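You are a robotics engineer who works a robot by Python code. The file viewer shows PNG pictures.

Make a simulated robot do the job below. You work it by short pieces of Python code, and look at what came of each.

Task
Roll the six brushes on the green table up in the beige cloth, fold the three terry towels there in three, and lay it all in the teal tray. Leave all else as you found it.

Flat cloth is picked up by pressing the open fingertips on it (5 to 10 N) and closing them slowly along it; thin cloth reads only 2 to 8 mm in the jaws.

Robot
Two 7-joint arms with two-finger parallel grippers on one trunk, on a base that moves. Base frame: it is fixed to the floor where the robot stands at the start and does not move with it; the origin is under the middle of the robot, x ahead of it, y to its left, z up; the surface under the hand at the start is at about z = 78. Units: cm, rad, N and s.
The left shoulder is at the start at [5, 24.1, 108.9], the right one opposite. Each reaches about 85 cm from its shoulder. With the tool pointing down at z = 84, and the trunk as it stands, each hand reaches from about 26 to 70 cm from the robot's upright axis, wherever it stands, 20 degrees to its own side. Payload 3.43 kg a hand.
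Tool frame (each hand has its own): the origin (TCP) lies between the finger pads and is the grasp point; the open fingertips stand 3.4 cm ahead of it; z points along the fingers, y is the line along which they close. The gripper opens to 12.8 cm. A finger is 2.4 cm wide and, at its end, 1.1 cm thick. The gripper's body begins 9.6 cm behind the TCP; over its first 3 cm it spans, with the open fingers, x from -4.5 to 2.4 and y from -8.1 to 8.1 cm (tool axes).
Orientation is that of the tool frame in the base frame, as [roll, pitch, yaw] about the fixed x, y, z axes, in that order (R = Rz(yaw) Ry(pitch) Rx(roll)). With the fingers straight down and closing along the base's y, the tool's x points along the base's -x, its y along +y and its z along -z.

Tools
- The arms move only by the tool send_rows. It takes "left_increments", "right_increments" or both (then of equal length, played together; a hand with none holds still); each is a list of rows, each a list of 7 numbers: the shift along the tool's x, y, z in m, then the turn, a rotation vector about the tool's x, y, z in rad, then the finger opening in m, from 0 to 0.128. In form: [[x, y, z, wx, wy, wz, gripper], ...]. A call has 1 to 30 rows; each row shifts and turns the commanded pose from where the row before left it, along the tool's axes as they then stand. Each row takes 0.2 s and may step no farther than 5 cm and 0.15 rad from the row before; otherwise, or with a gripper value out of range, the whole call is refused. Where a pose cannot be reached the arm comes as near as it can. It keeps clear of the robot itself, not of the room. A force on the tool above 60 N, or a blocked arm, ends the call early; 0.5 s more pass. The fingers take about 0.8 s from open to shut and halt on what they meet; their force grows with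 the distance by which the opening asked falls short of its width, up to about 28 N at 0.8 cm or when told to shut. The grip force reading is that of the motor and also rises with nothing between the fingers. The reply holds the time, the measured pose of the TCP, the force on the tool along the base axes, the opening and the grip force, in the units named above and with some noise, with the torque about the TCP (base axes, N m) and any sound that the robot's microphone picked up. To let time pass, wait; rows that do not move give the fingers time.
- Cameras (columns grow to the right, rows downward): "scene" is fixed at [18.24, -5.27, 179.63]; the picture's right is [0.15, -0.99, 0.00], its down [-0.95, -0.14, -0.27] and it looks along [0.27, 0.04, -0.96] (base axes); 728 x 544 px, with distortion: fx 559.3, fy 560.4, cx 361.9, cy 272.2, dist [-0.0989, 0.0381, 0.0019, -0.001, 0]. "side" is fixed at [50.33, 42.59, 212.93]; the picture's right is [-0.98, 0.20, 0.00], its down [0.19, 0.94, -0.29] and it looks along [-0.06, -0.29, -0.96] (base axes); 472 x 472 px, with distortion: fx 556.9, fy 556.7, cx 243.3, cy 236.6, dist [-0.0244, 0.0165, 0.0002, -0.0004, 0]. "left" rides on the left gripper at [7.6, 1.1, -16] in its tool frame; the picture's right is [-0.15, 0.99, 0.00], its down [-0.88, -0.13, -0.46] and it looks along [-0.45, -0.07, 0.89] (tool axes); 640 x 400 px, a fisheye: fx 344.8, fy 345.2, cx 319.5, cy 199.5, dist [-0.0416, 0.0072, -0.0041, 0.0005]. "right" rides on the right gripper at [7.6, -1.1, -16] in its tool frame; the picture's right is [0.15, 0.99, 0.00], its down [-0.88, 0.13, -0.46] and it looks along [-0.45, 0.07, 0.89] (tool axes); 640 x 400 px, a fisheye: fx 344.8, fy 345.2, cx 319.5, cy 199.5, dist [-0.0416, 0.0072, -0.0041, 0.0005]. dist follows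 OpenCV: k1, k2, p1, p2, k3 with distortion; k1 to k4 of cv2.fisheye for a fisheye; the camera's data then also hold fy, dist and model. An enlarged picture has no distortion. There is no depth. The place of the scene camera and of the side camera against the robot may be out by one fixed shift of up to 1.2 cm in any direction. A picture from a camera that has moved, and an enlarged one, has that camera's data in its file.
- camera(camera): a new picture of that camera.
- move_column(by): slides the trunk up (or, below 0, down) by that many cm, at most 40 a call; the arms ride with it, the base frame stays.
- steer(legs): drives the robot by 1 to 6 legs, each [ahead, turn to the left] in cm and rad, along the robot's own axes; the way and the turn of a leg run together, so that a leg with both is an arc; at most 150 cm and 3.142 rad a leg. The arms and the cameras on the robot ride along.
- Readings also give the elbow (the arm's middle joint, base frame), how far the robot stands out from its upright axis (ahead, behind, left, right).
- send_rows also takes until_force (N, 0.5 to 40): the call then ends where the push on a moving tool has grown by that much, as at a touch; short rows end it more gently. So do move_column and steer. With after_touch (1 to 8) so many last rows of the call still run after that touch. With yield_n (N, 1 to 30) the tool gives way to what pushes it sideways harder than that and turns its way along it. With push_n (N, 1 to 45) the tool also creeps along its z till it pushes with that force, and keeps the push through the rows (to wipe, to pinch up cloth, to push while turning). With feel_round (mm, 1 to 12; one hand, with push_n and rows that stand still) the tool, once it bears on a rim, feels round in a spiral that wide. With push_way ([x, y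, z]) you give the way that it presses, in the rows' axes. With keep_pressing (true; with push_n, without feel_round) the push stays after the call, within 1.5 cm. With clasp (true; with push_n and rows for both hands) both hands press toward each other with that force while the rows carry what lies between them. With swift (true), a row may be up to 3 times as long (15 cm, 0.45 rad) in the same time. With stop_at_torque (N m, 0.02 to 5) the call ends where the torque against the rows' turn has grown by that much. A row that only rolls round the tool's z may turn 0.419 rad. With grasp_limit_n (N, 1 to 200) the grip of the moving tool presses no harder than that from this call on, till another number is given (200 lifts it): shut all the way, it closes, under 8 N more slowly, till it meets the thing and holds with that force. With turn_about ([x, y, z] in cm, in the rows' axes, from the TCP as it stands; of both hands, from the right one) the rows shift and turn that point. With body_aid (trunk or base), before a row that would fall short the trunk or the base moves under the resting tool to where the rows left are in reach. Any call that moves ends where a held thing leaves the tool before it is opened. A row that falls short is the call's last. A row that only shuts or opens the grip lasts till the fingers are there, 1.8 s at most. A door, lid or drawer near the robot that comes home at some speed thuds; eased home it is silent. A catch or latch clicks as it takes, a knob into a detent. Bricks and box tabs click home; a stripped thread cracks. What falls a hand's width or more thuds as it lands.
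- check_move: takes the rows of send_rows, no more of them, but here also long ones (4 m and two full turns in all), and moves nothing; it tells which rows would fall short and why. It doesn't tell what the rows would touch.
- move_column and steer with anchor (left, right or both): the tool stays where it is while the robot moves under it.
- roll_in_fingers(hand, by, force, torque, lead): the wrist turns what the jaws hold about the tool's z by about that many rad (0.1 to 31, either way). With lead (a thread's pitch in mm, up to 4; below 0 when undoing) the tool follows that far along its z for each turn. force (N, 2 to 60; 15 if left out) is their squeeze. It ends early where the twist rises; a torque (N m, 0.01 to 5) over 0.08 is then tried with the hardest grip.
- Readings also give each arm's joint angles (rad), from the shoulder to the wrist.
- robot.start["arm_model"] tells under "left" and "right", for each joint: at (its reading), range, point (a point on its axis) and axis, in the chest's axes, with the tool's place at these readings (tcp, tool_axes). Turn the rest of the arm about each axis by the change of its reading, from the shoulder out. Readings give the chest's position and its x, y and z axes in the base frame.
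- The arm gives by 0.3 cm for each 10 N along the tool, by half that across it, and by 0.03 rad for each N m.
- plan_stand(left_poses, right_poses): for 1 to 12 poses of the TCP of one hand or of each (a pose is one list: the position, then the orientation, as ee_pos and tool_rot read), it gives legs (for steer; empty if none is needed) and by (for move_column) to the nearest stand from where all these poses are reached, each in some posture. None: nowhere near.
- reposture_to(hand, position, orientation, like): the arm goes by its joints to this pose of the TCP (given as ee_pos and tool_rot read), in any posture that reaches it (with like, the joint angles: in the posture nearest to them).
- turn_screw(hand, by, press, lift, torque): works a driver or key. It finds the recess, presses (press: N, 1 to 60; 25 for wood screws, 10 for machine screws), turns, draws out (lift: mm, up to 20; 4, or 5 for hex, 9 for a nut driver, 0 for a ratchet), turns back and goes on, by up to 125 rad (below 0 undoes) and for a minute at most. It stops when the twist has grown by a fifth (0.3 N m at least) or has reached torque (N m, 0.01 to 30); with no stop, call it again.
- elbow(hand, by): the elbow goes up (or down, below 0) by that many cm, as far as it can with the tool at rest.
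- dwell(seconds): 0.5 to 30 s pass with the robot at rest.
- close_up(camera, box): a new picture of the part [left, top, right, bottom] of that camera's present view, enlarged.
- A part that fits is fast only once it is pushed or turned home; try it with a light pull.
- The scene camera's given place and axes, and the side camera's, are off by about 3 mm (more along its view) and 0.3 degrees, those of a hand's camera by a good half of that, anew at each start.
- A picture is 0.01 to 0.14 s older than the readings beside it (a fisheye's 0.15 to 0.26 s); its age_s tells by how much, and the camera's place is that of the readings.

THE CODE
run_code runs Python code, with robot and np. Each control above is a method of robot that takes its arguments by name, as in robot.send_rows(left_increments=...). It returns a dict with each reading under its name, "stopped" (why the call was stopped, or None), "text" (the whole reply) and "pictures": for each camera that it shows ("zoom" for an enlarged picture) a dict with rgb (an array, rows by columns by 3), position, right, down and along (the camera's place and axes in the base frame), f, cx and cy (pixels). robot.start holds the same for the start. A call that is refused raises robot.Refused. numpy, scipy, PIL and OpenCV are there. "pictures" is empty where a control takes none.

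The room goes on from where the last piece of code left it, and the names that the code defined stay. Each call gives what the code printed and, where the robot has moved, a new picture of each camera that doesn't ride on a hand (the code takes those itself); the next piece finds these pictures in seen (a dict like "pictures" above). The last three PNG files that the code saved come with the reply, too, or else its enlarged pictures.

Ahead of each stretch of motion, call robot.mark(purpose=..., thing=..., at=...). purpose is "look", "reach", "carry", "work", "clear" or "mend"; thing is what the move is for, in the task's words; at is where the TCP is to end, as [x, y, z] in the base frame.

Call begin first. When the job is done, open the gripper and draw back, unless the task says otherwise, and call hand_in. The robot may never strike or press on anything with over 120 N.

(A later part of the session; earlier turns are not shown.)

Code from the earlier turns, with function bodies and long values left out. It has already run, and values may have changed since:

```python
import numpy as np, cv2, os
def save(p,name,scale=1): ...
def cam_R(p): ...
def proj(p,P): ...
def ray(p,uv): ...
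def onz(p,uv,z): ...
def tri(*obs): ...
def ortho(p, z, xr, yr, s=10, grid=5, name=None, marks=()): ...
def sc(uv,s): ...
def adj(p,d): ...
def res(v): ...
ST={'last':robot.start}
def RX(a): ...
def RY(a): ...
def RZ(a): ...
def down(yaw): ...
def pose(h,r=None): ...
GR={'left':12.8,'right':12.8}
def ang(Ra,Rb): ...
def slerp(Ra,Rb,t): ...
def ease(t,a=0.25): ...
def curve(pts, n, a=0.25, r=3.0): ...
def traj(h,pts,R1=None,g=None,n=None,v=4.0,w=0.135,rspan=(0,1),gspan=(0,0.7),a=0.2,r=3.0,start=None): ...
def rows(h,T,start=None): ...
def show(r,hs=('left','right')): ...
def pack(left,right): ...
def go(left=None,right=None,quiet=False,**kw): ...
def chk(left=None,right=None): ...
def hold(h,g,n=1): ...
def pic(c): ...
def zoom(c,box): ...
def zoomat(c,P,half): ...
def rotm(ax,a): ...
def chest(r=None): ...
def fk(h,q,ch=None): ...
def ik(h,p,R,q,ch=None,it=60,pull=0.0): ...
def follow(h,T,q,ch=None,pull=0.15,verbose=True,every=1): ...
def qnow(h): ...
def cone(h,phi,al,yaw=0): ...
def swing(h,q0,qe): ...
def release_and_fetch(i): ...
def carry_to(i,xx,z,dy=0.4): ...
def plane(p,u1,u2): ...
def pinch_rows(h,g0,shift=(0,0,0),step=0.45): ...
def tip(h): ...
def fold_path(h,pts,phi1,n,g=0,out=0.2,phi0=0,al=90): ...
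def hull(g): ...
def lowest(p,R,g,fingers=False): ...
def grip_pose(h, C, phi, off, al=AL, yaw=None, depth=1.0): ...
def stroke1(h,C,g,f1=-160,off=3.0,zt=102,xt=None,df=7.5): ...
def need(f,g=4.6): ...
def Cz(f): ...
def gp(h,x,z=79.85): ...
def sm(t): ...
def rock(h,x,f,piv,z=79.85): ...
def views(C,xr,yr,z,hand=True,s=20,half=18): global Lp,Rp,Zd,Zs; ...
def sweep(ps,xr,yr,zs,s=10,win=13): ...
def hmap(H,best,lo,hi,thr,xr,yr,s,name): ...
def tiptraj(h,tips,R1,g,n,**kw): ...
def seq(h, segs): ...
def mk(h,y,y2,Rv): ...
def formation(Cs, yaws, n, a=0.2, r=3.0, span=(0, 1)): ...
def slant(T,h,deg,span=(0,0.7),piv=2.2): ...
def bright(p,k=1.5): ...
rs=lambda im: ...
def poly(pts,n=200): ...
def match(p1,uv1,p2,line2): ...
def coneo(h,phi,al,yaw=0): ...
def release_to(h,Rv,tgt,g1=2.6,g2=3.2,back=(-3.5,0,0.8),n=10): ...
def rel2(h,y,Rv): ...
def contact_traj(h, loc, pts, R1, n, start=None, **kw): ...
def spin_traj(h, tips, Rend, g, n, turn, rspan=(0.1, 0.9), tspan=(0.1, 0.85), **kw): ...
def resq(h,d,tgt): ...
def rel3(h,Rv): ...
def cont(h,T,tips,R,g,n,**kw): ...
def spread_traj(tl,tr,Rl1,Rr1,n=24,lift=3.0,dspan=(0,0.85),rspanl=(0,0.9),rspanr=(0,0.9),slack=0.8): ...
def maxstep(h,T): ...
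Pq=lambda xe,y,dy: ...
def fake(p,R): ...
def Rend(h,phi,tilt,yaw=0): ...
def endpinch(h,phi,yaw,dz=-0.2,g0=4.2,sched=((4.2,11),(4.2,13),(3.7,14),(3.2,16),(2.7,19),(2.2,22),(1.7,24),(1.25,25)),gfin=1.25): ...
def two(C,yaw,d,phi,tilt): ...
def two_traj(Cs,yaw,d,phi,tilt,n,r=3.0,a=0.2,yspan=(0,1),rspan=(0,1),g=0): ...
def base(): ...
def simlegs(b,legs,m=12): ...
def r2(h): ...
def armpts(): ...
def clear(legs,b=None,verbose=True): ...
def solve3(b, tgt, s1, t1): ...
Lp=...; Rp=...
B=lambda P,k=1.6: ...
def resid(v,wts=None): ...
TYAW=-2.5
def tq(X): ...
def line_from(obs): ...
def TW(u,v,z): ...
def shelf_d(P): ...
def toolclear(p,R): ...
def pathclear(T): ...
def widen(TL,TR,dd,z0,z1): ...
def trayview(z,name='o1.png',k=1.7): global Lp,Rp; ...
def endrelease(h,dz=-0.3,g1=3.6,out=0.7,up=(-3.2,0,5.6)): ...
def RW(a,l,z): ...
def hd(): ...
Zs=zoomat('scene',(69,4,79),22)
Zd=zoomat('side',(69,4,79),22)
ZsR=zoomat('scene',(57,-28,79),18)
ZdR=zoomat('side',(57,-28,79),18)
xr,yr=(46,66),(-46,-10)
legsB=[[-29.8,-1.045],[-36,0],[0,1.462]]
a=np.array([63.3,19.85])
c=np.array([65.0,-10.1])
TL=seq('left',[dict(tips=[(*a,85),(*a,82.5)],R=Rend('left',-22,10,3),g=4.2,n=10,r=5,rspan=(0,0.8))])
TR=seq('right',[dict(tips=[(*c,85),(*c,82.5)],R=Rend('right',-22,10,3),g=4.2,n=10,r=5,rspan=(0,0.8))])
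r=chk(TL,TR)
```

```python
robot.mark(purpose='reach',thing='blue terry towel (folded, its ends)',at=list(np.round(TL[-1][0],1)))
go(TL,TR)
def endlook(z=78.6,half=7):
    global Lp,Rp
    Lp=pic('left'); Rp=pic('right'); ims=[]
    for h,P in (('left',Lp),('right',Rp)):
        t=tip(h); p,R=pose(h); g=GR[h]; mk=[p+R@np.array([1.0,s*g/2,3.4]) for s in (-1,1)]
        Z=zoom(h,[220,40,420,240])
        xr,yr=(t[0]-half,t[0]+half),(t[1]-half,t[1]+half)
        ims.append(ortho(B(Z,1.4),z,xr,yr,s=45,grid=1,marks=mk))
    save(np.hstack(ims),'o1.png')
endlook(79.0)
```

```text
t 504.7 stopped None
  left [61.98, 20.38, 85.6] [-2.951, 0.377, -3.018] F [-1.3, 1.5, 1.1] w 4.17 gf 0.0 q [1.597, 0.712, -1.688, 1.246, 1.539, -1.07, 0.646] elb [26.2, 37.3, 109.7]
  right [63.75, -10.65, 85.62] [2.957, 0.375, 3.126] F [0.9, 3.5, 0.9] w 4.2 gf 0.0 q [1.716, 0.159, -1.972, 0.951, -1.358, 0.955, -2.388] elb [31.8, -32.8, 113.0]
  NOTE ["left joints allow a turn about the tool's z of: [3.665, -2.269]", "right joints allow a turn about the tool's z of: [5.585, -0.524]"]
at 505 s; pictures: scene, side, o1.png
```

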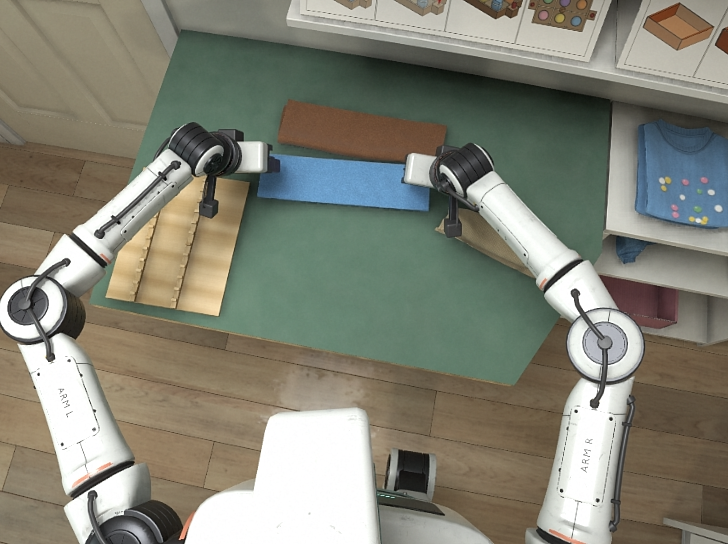

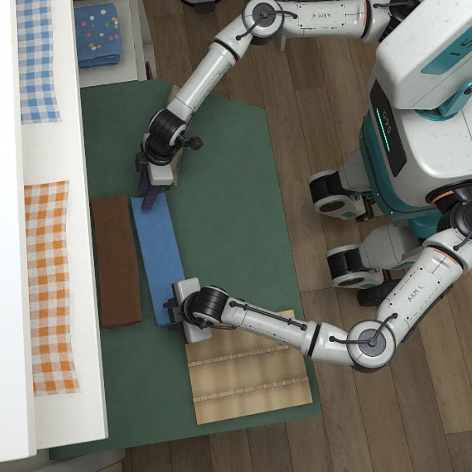

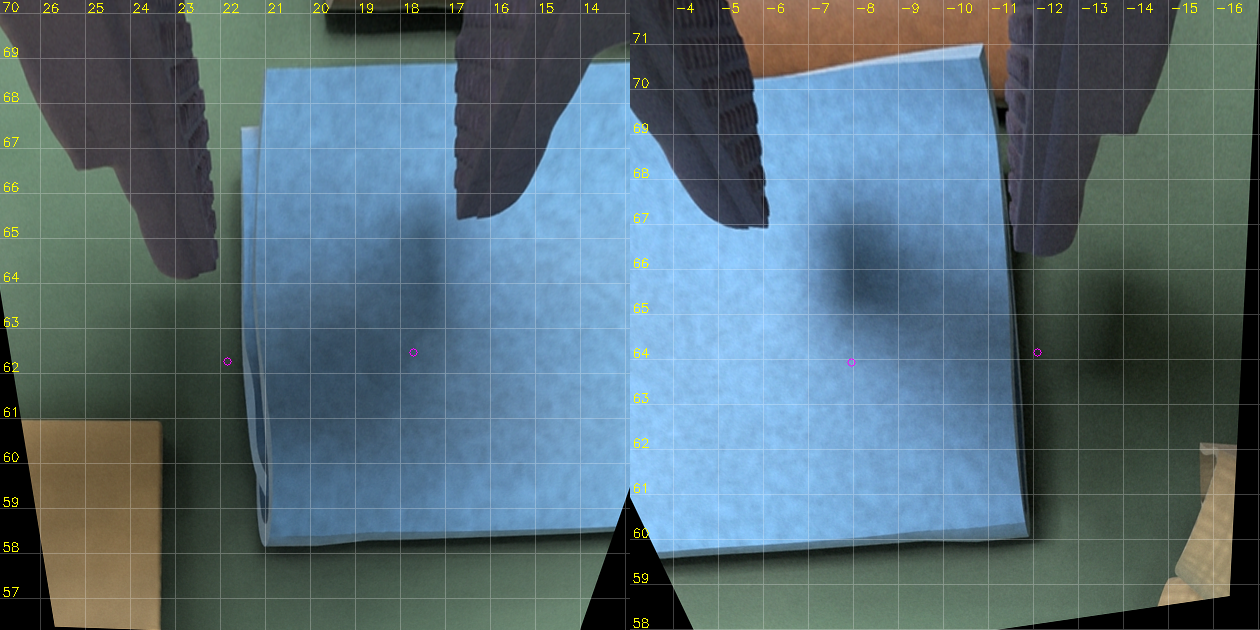

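```python
SCH2=((3.7,12.5),(3.2,14.5),(2.7,17),(2.2,20),(1.7,23),(1.25,24))
def endpinch2(h,phi,yaw,zc=79.0,g0=4.2,dxy=(0,0),nd=5):
    p,R=pose(h); s=-1 if h=='left' else 1
    c0=p+R@np.array([1.0,s*g0/2,3.4]); c0[2]=zc; c0[:2]+=dxy
    R0=Rend(h,phi,11.5,yaw); T=traj(h,[c0-R0@np.array([1.0,s*g0/2,3.4])],R0,g0,n=nd,a=0.35); T+=[T[-1]]
    for g,t in SCH2:
        Rk=Rend(h,phi,t,yaw); T.append((c0-Rk@np.array([1.0,s*g/2,3.4]),Rk,g))
    return T+[(T[-1][0],T[-1][1],0)]
TL=endpinch2('left',-22,3,dxy=(0,0.05)); TR=endpinch2('right',-22,3,dxy=(0,-0.05))
r=chk(TL,TR)
if r['text'].startswith('every'):
    robot.mark(purpose='reach',thing='blue terry towel (folded, its ends)',at=list(np.round(TL[-1][0],1)))
    go(TL,TR)
    Z=zoom('left',[230,80,410,260]); Z2=zoom('right',[230,80,410,260]); save(np.hstack([bright(Z,1.2),bright(Z2,1.2)]),'z1.png')
    Zd=zoomat('side',tip('right'),7); Zd2=zoomat('side',tip('left'),7); save(np.hstack([Zd2['rgb'],Zd['rgb']]),'zd.png',1.3)
    print(tip('left'),tip('right'))
```

```text
every row is in reach
t 508.4 stopped None
  left [61.97, 19.7, 82.06] [-2.697, 0.353, -2.923] F [-0.7, 1.2, 3.2] w 0.66 gf 14.9 q [1.447, 0.775, -1.597, 1.201, 1.724, -0.901, 0.492] elb [24.9, 38.8, 106.2]
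  right [63.68, -10.07, 82.0] [2.684, 0.354, 3.025] F [0.4, 2.5, 1.7] w 0.94 gf 27.5 q [1.573, 0.284, -1.861, 0.997, -1.292, 0.768, -2.482] elb [31.4, -36.6, 108.7]
  NOTE ["left joints allow a turn about the tool's z of: [3.491, -2.618]", "right joints allow a turn about the tool's z of: [5.76, -0.524]"]
[63.3230188  18.50261008 79.17979211] [64.90491766 -8.70111435 79.13892873]
at 508 s; pictures: scene, side, z1.png, zd.png
```

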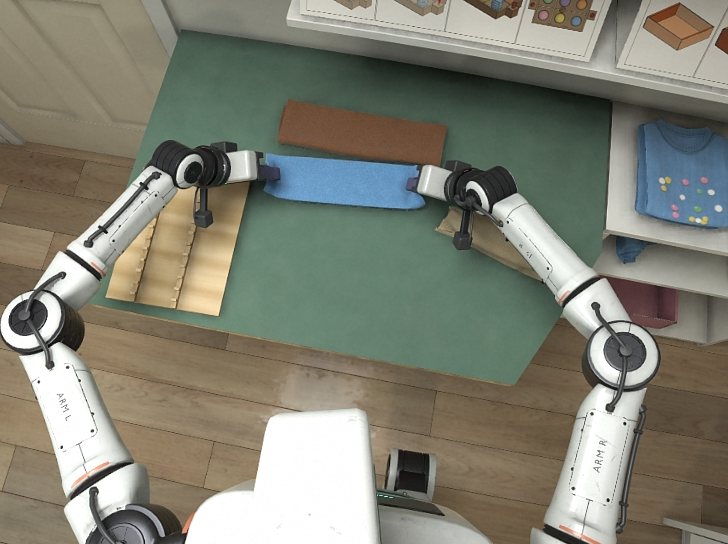

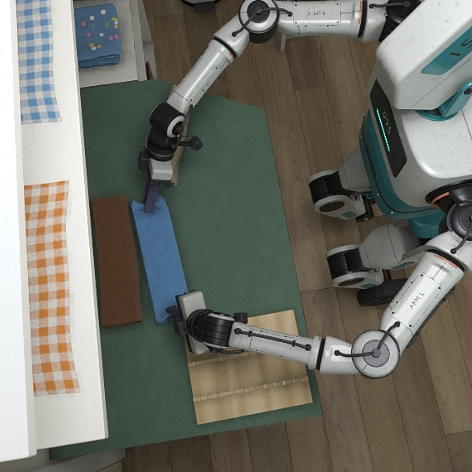

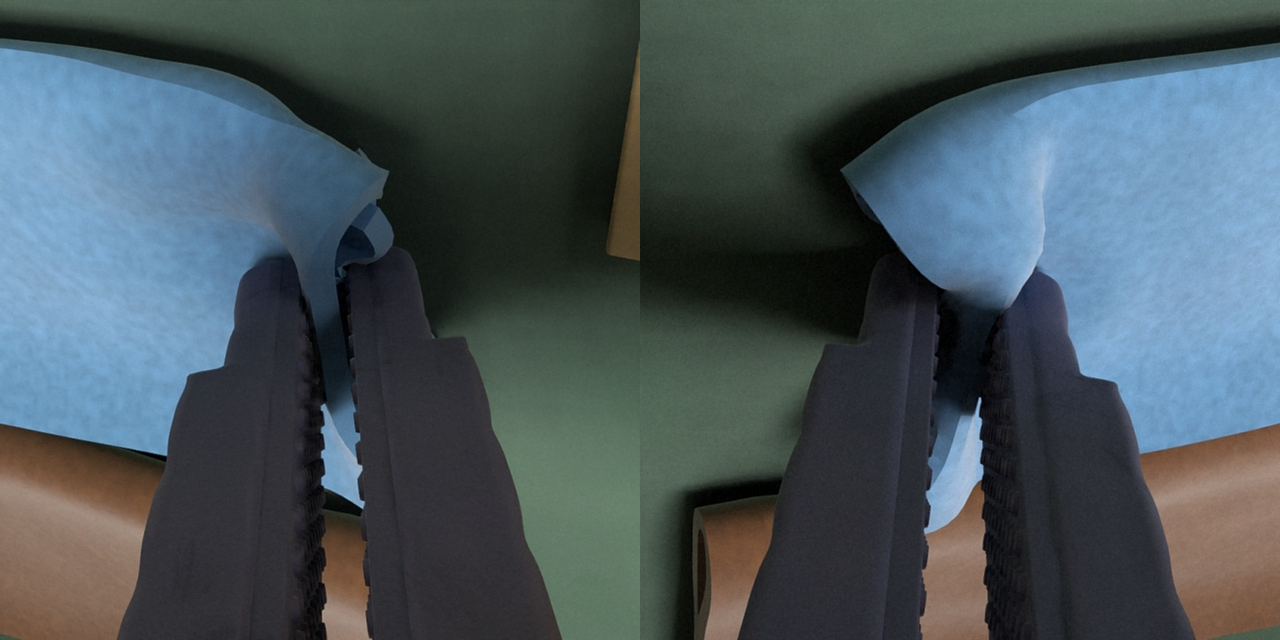

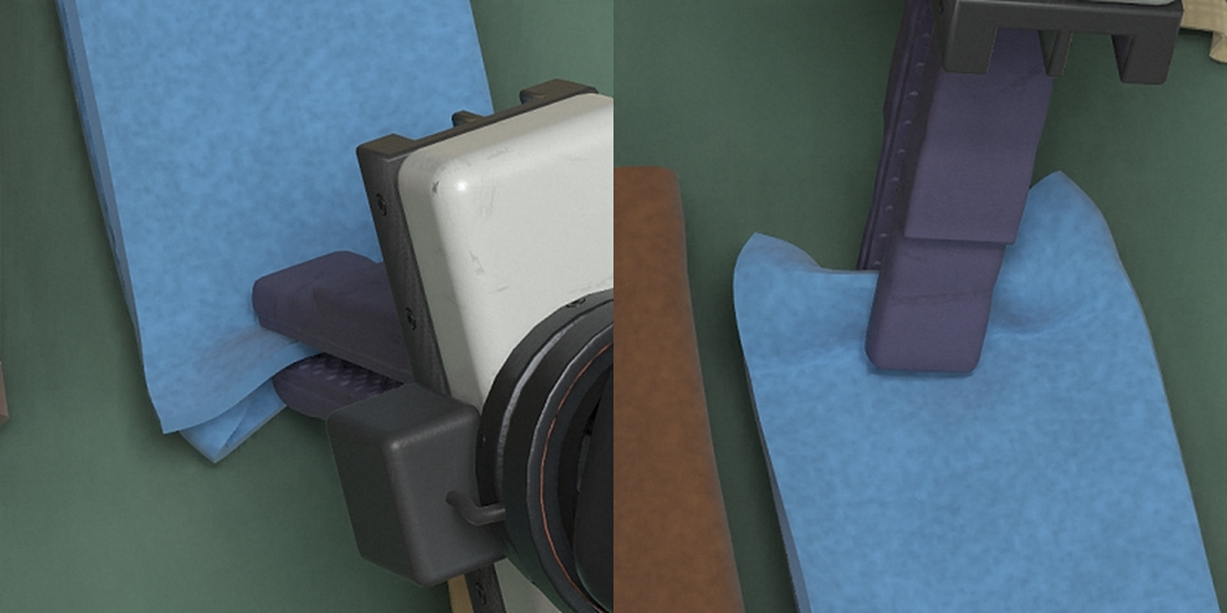

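```python
TL,TR=two_traj([(64,4.9,84),(60,3.5,88)],3,26.8,-22,16,6,rspan=(0.15,1))
r=chk(TL,TR)
if r['text'].startswith('every'):
    robot.mark(purpose='carry',thing='blue terry towel',at=list(np.round(TL[-1][0],1)))
    go(TL,TR)
    Z=zoom('left',[230,80,410,260]); Z2=zoom('right',[230,80,410,260]); save(np.hstack([bright(Z,1.2),bright(Z2,1.2)]),'z1.png')
    Zd=zoomat('side',tip('right'),7); Zd2=zoomat('side',tip('left'),7); save(np.hstack([Zd2['rgb'],Zd['rgb']]),'zd.png',1.3)
    Lp=pic('left'); Rp=pic('right'); save(np.hstack([bright(Lp,1.2),bright(Rp,1.2)]),'h.png',1.2)
```

```text
every row is in reach
t 510.1 stopped None
  left [58.0, 17.79, 90.95] [-2.834, 0.368, -2.977] F [-0.1, 1.1, 0.1] w 0.63 gf 14.4 q [1.682, 0.831, -1.649, 1.477, 1.599, -1.108, 0.766] elb [23.8, 40.1, 111.5]
  right [59.54, -10.73, 90.99] [2.85, 0.365, 3.088] F [-1.6, 1.5, 0.1] w 0.94 gf 27.1 q [1.857, 0.326, -1.955, 1.26, -1.328, 0.937, -2.253] elb [30.0, -37.9, 116.9]
  NOTE ["left joints allow a turn about the tool's z of: [3.665, -2.269]", "right joints allow a turn about the tool's z of: [5.585, -0.698]"]
at 511 s; pictures: scene, side, z1.png, zd.png, h.png
```

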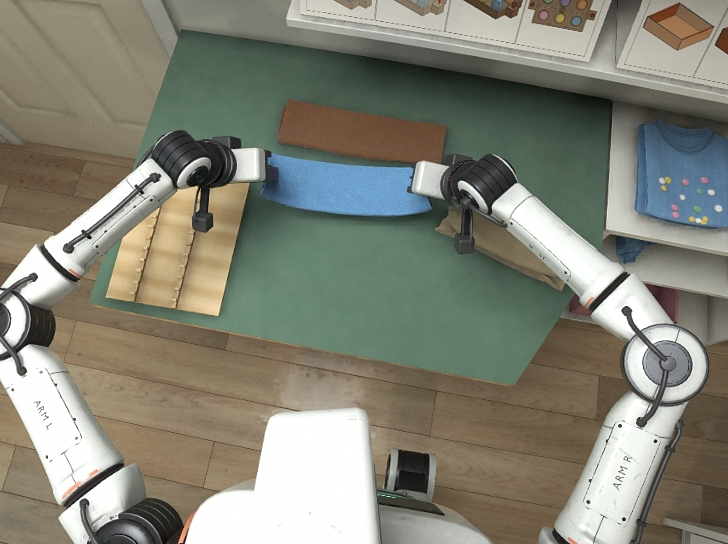

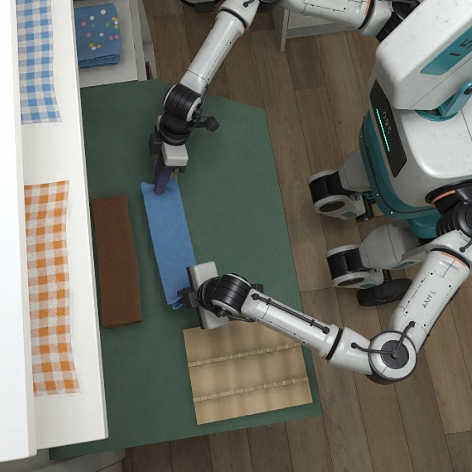

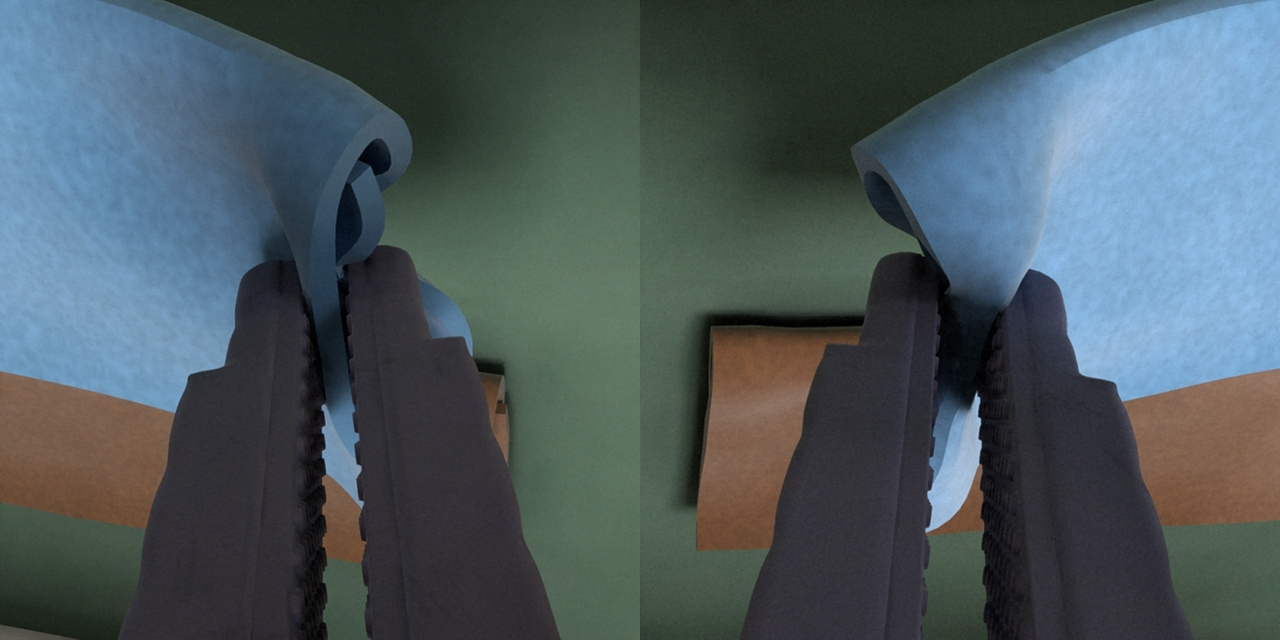

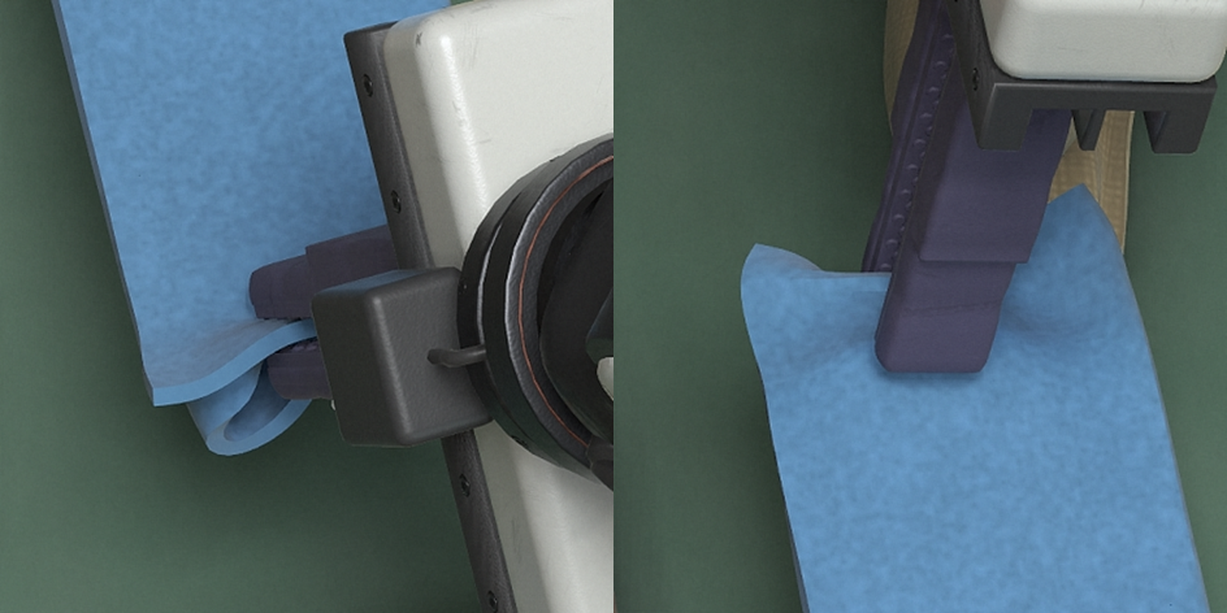

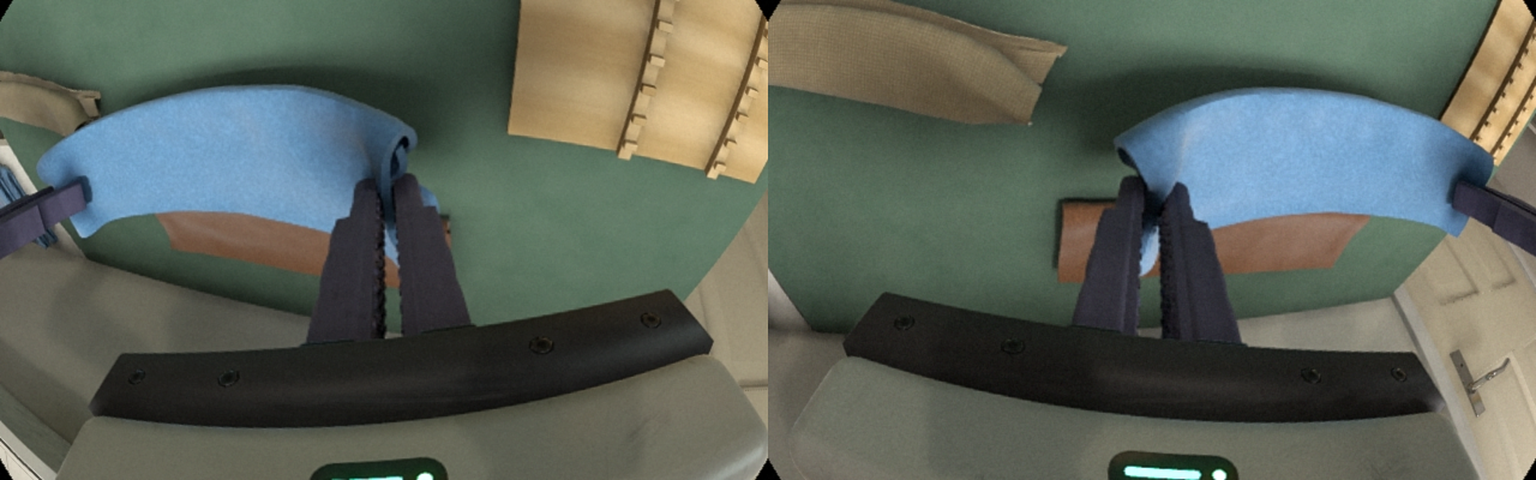

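```python
TG=(16.8,-64.3,-0.42)
def legs_to(b,tgt,s1=0.0,h1=-1.465):
    return solve3(b,tgt,s1,round(h1-b[2],3))
TL,TR=two_traj([RW(45,0,96.5)],hd()+4,26.5,-24,7,8)
r=chk(TL,TR); legs=legs_to(base(),TG); print(legs)
if r['text'].startswith('every'):
    robot.mark(purpose='carry',thing='blue terry towel',at=[61,-69,99.5])
    r=go(TL,TR); S,res=clear(legs)
    if res['table'][0]>4 and res['left_elb'][0]>3 and res['counter'][0]>5 and r['left_gripper_width']>0.5:
        r=robot.steer(legs=legs); ST['last']=r; show(r); print(r['robot x, y, heading'],r['chest position'])
    Lp=pic('left'); Rp=pic('right'); save(np.vstack([bright(Lp,1.3),bright(Rp,1.3)]),'h.png',1.7)
    Z=zoom('left',[230,80,410,260]); Z2=zoom('right',[230,80,410,260]); save(np.hstack([bright(Z,1.5),bright(Z2,1.5)]),'z1.png')
```

```text
every row is in reach
[[0.0, np.float64(-1.458)], [35.3, 0], [30.6, 1.045]]
t 512.5 stopped None
  left [38.66, 7.63, 99.62] [-3.011, 0.412, -3.028] F [-0.8, 0.6, -0.2] w 0.63 gf 13.5 q [1.991, 0.782, -1.595, 2.197, 1.567, -1.47, 1.522] elb [22.8, 39.0, 118.9]
  right [40.32, -19.61, 99.51] [3.002, 0.417, -3.138] F [0.4, 4.2, 0.4] w 0.91 gf 26.7 q [2.33, 0.775, -2.014, 2.149, -1.429, 1.136, -1.861] elb [18.6, -50.1, 124.9]
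  NOTE ["left joints allow a turn about the tool's z of: [4.538, -1.396]", "right joints allow a turn about the tool's z of: [5.061, -1.047]"]
[[-4.1, -5.54, -1.46], [-0.37, -40.64, -1.46], [16.81, -64.29, -0.42]] {'table': (7.0, 6), 'cab': (16.7, 36), 'counter': (9.3, 34), 'bin': (37.9, 36), 'left_elb': (5.4, 34, 119), 'left_wr': (10.6, 36, 121), 'right_elb': (41.9, 36, 125), 'right_wr': (20.6, 36, 121)}
t 521.2 stopped None
  left [61.24, -70.16, 99.63] [-3.014, 0.417, 2.833] F [0.0, 0.3, 0.4] w 0.59 gf 12.7 q [1.991, 0.782, -1.593, 2.199, 1.562, -1.473, 1.525] elb [59.6, -35.1, 118.9]
  right [51.63, -95.77, 99.51] [3.005, 0.415, 2.73] F [2.6, 3.3, 0.1] w 0.77 gf 22.2 q [2.325, 0.775, -2.011, 2.145, -1.428, 1.141, -1.868] elb [19.4, -114.7, 124.8]
[17.14, -64.94, -0.424] [17.15, -64.78, 109.38]
at 521 s; pictures: scene, side, h.png, z1.png
```

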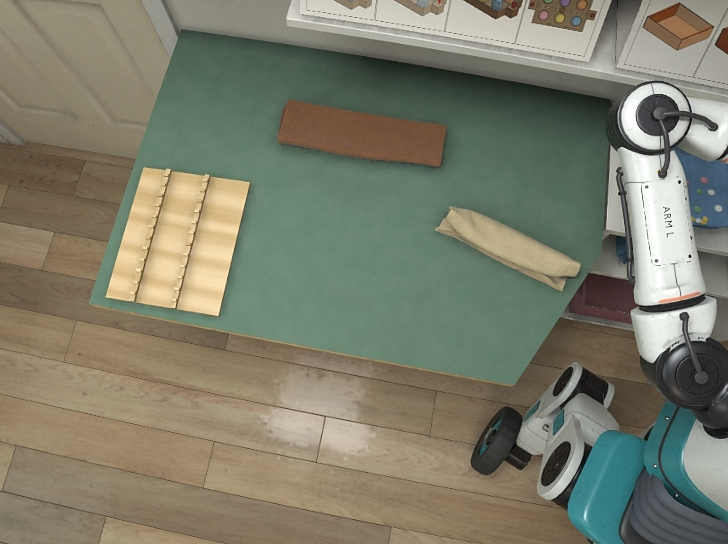

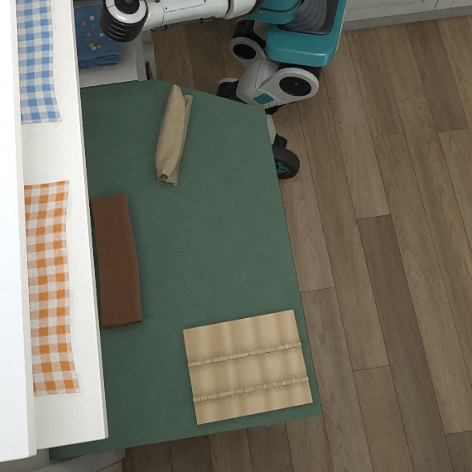

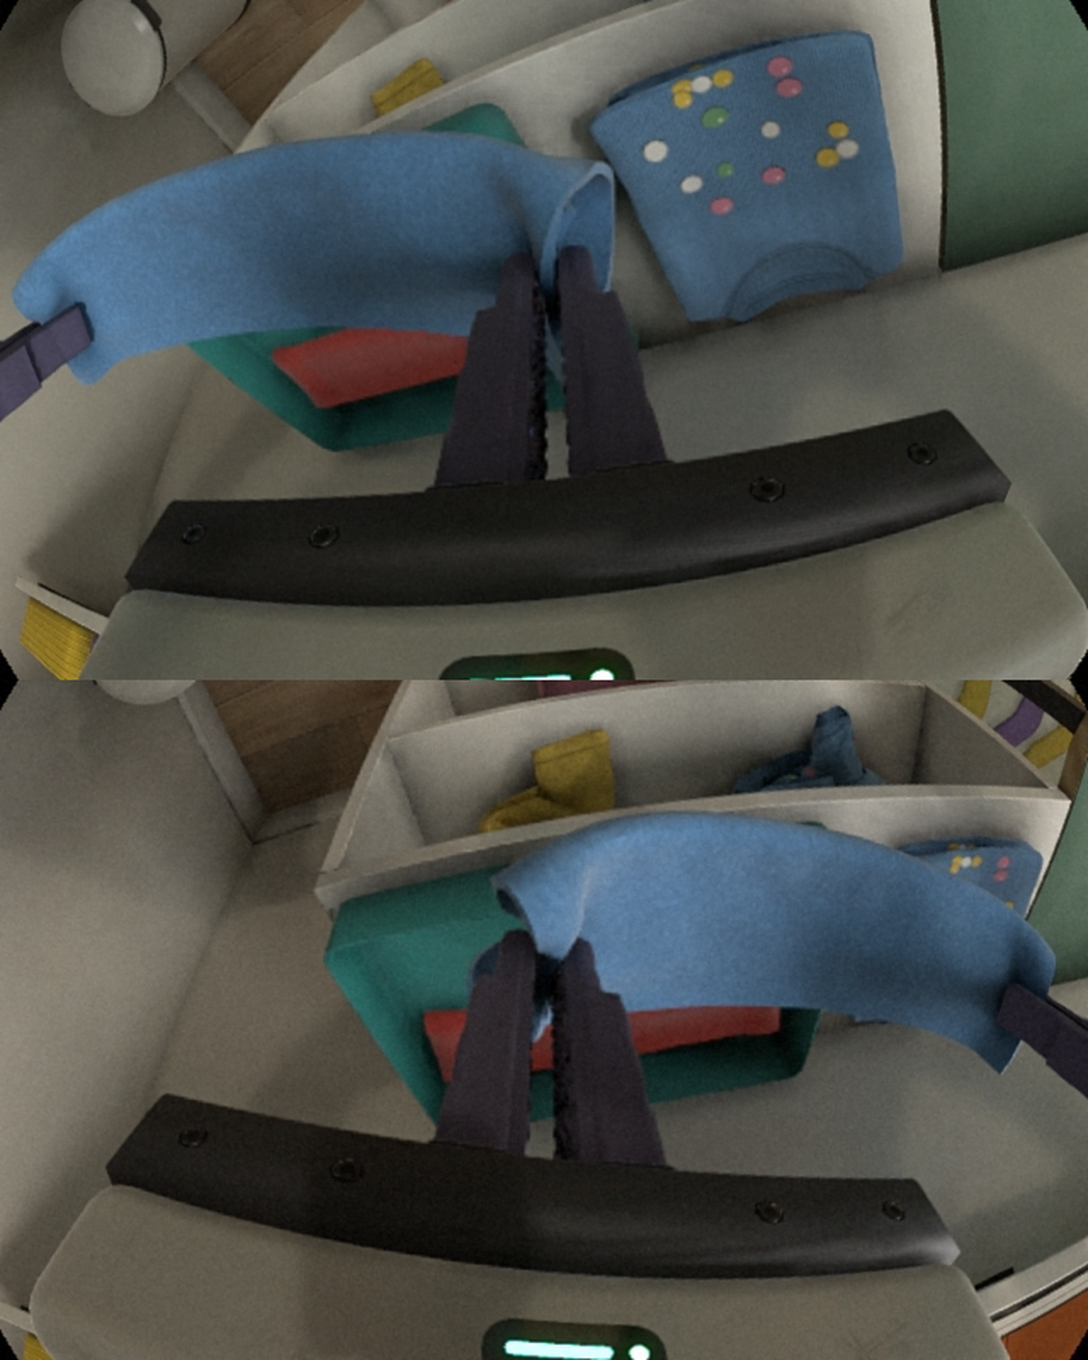

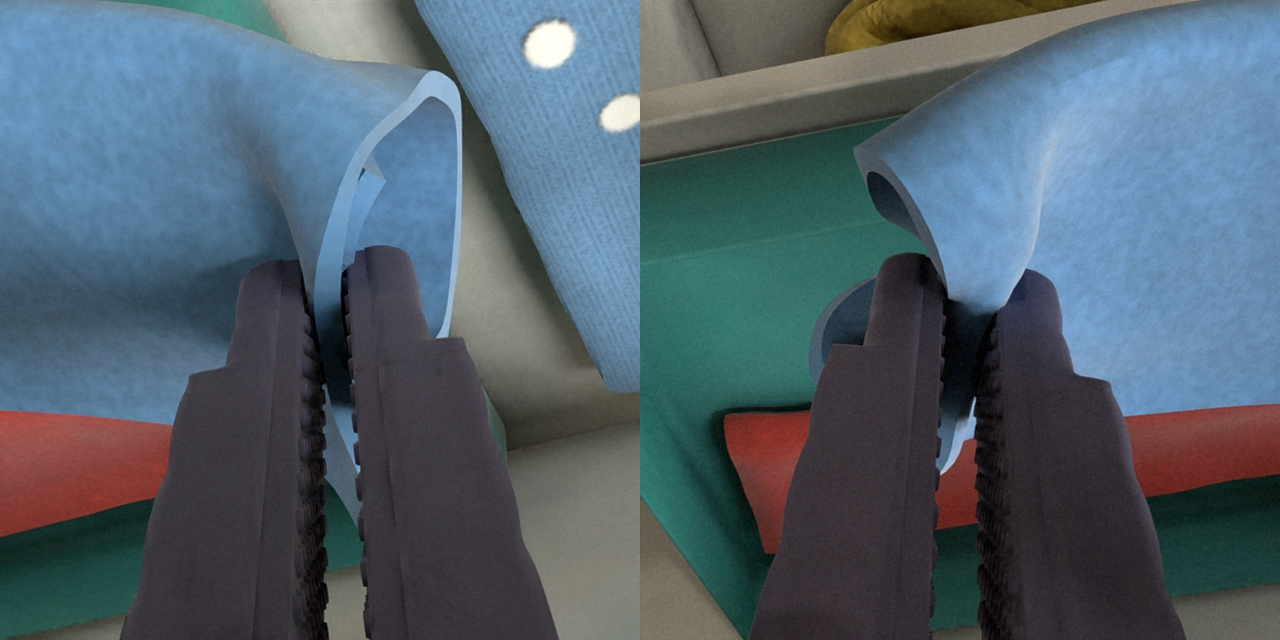

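```python
TL,TR=two_traj([(62,-91,95),TW(-5.2,0,91),TW(-4.6,0,86),TW(-4.6,0,80.2)],TYAW,26.6,-30,0,17,r=4,yspan=(0,0.55),rspan=(0.05,0.6))
TL,TR=widen(TL,TR,0.8,85,80.2)
print(pathclear(TL),pathclear(TR),maxstep('left',TL),maxstep('right',TR))
for (p,R,g),(q,Q,_) in list(zip(TL,TR))[::2]: print(tq(p+3.4*R[:,2]),tq(q+3.4*Q[:,2]),round(toolclear(p,R),1),round(toolclear(q,Q),1))
follow('left',TL,qnow('left'),every=4,pull=0)
r=chk(TL,TR)
if r['text'].startswith('every') and min(pathclear(TL),pathclear(TR))>2.5:
    robot.mark(purpose='carry',thing='blue terry towel',at=list(np.round(TL[-1][0],1)))
    go(TL,TR); trayview(79.3,k=1.4)
```

```text
4.2 4.2 (np.float64(2.09), np.float64(0.048)) (np.float64(2.57), np.float64(0.046))
[-13.82  22.75  96.49] [-21.92  -2.59  96.38] 5.6 14.7
[-13.18  20.87  96.07] [-20.01  -4.83  95.97] 5.6 13.2
[-11.98  17.77  95.29] [-16.65  -8.42  95.2 ] 5.7 10.7
[-9.99 15.49 93.94] [-12.44 -10.99  93.87] 5.3 7.5
[-7.58 14.19 92.17] [ -7.78 -12.4   92.12] 5.1 5.1
[-5.04 13.32 89.18] [ -5.04 -13.28  89.14] 4.2 4.2
[-4.63 13.3  85.02] [ -4.63 -13.3   85.  ] 5.8 5.8
[-4.6  13.6  81.43] [ -4.6  -13.6   81.43] 6.5 6.5
[-4.6 13.7 80.2] [ -4.6 -13.7  80.2] 7.0 7.0
0 [ 61.3 -70.4  99.6] [ 1.99  0.77 -1.6   2.19  1.56 -1.47  1.53] err 0.00 0.000 margin 0.32 elb [ 60. -35. 119.] wr [ 53. -65. 121.]
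4 [ 62.7 -75.7  98.3] [ 1.97  0.53 -1.66  2.02  1.47 -1.51  1.72] err 0.00 0.000 margin 0.49 elb [ 61. -43. 120.] wr [ 53. -72. 119.]
8 [ 66.7 -79.9  95.1] [ 1.91  0.31 -1.76  1.76  1.37 -1.54  1.82] err 0.00 0.000 margin 0.47 elb [ 61. -50. 119.] wr [ 55. -79. 116.]
12 [ 69.6 -81.   88. ] [ 1.79  0.27 -1.86  1.66  1.24 -1.43  1.82] err 0.00 0.000 margin 0.57 elb [ 61. -51. 115.] wr [ 58. -80. 108.]
16 [ 69.6 -80.6  83.1] [ 1.71  0.26 -1.92  1.66  1.16 -1.37  1.87] err 0.00 0.000 margin 0.63 elb [ 62. -52. 113.] wr [ 58. -80. 104.]
every row is in reach
t 525.3 stopped None
  left [69.67, -80.56, 83.15] [-3.138, 0.522, 3.103] F [1.7, 0.8, 0.1] w 0.59 gf 13.8 q [1.703, 0.265, -1.915, 1.656, 1.152, -1.375, 1.874] elb [61.9, -51.6, 112.7]
  right [68.5, -107.94, 83.23] [3.142, 0.529, 3.096] F [0.8, 4.8, 3.0] w 0.73 gf 21.7 q [1.778, 0.592, -2.093, 1.419, -1.595, 0.723, -2.627] elb [29.2, -114.1, 113.9]
  NOTE ["left joints allow a turn about the tool's z of: [4.887, -2.269]", "right joints allow a turn about the tool's z of: [5.585, -0.349]"]
at 525 s; pictures: scene, side, o1.png, h.png
```

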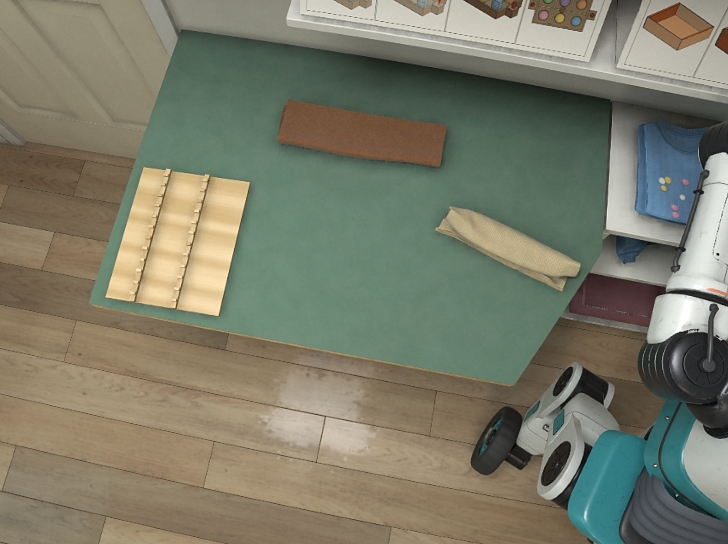

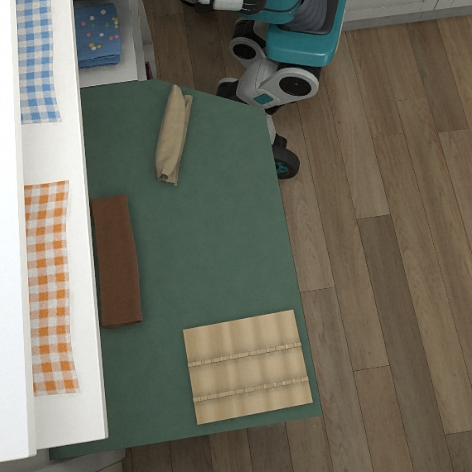

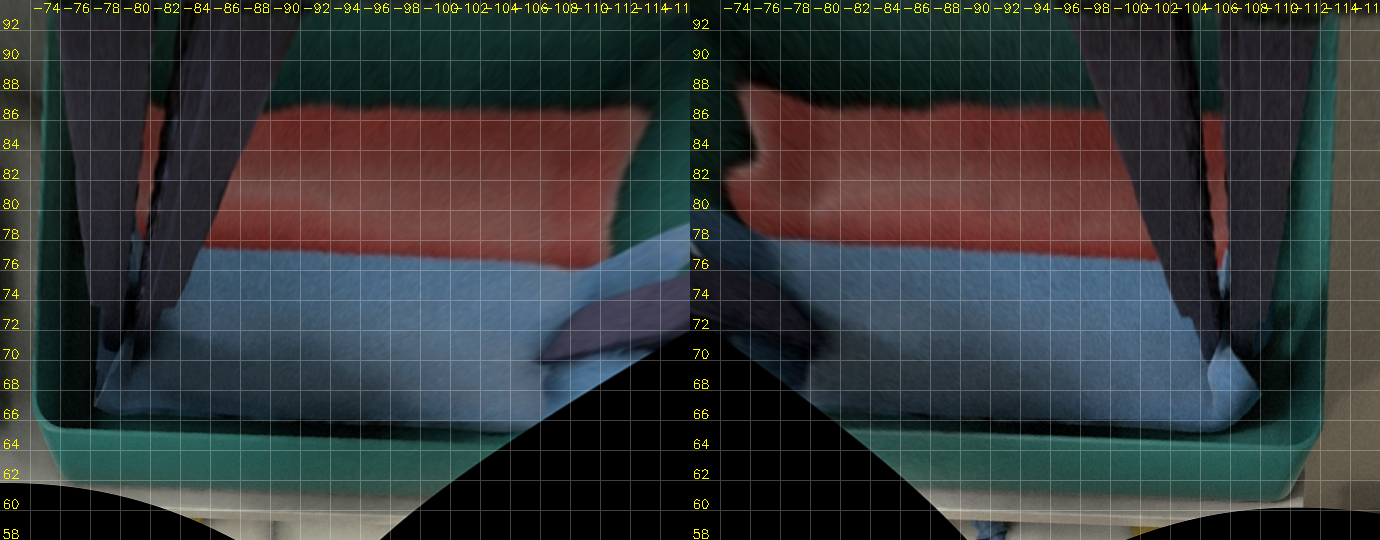

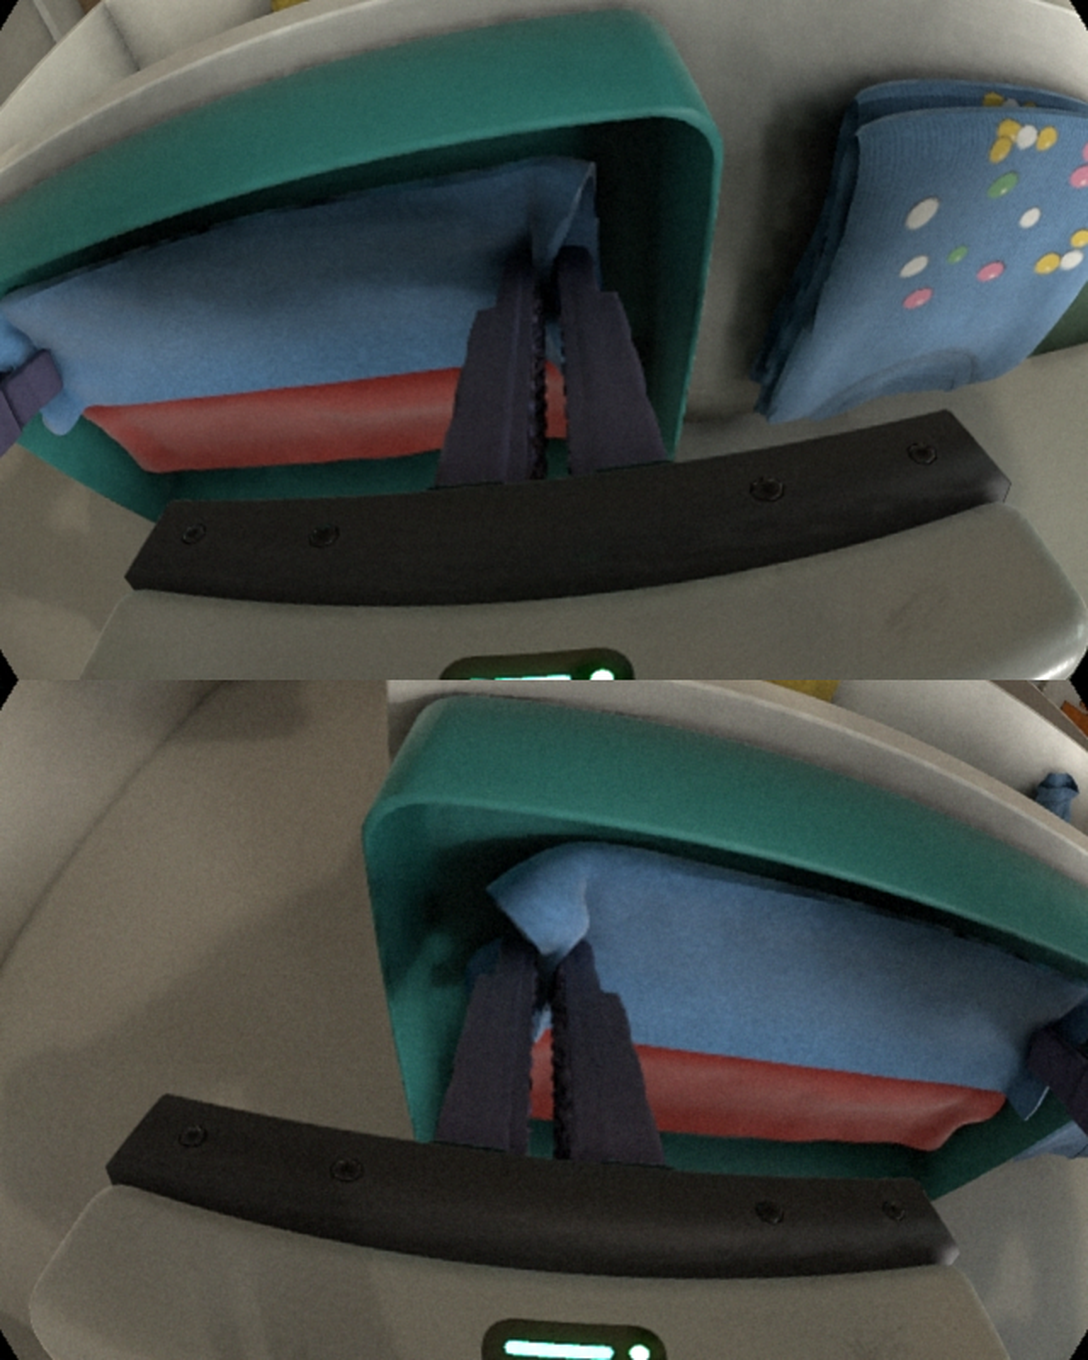

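```python
TL=endrelease('left',dz=-0.1,out=0.5,up=(-2.5,0,6.5)); TR=endrelease('right',dz=-0.1,out=0.5,up=(-2.5,0,6.5))
print(pathclear(TL),pathclear(TR)); r=chk(TL,TR)
if r['text'].startswith('every'):
    robot.mark(purpose='clear',thing='blue terry towel',at=list(np.round(TL[-1][0],1)))
    go(TL,TR); trayview(79.5,k=1.4)
    Z=zoom('left',[250,50,390,190]); Z2=zoom('right',[250,45,390,185]); Z3=zoom('right',[520,120,640,240]); Z4=zoom('left',[0,115,120,235])
    save(np.vstack([np.hstack([bright(Z,2),bright(Z2,2)]),np.hstack([bright(Z3,2),bright(Z4,2)])]),'z1.png')
```

```text
6.8 6.9
every row is in reach
t 527.5 stopped None
  left [67.16, -79.87, 89.51] [3.142, 0.522, 3.1] F [0.6, 0.2, 0.5] w 3.6 gf 0.1 q [1.82, 0.291, -1.833, 1.765, 1.267, -1.487, 1.883] elb [61.4, -50.6, 116.3]
  right [65.98, -108.33, 89.63] [-3.142, 0.524, 3.093] F [1.1, 1.8, 0.8] w 3.53 gf 0.2 q [1.927, 0.686, -2.077, 1.546, -1.532, 0.836, -2.642] elb [26.0, -115.3, 117.2]
  NOTE ["left joints allow a turn about the tool's z of: [4.887, -1.396]", "right joints allow a turn about the tool's z of: [5.76, -0.349]"]
at 528 s; pictures: scene, side, o1.png, h.png, z1.png
```

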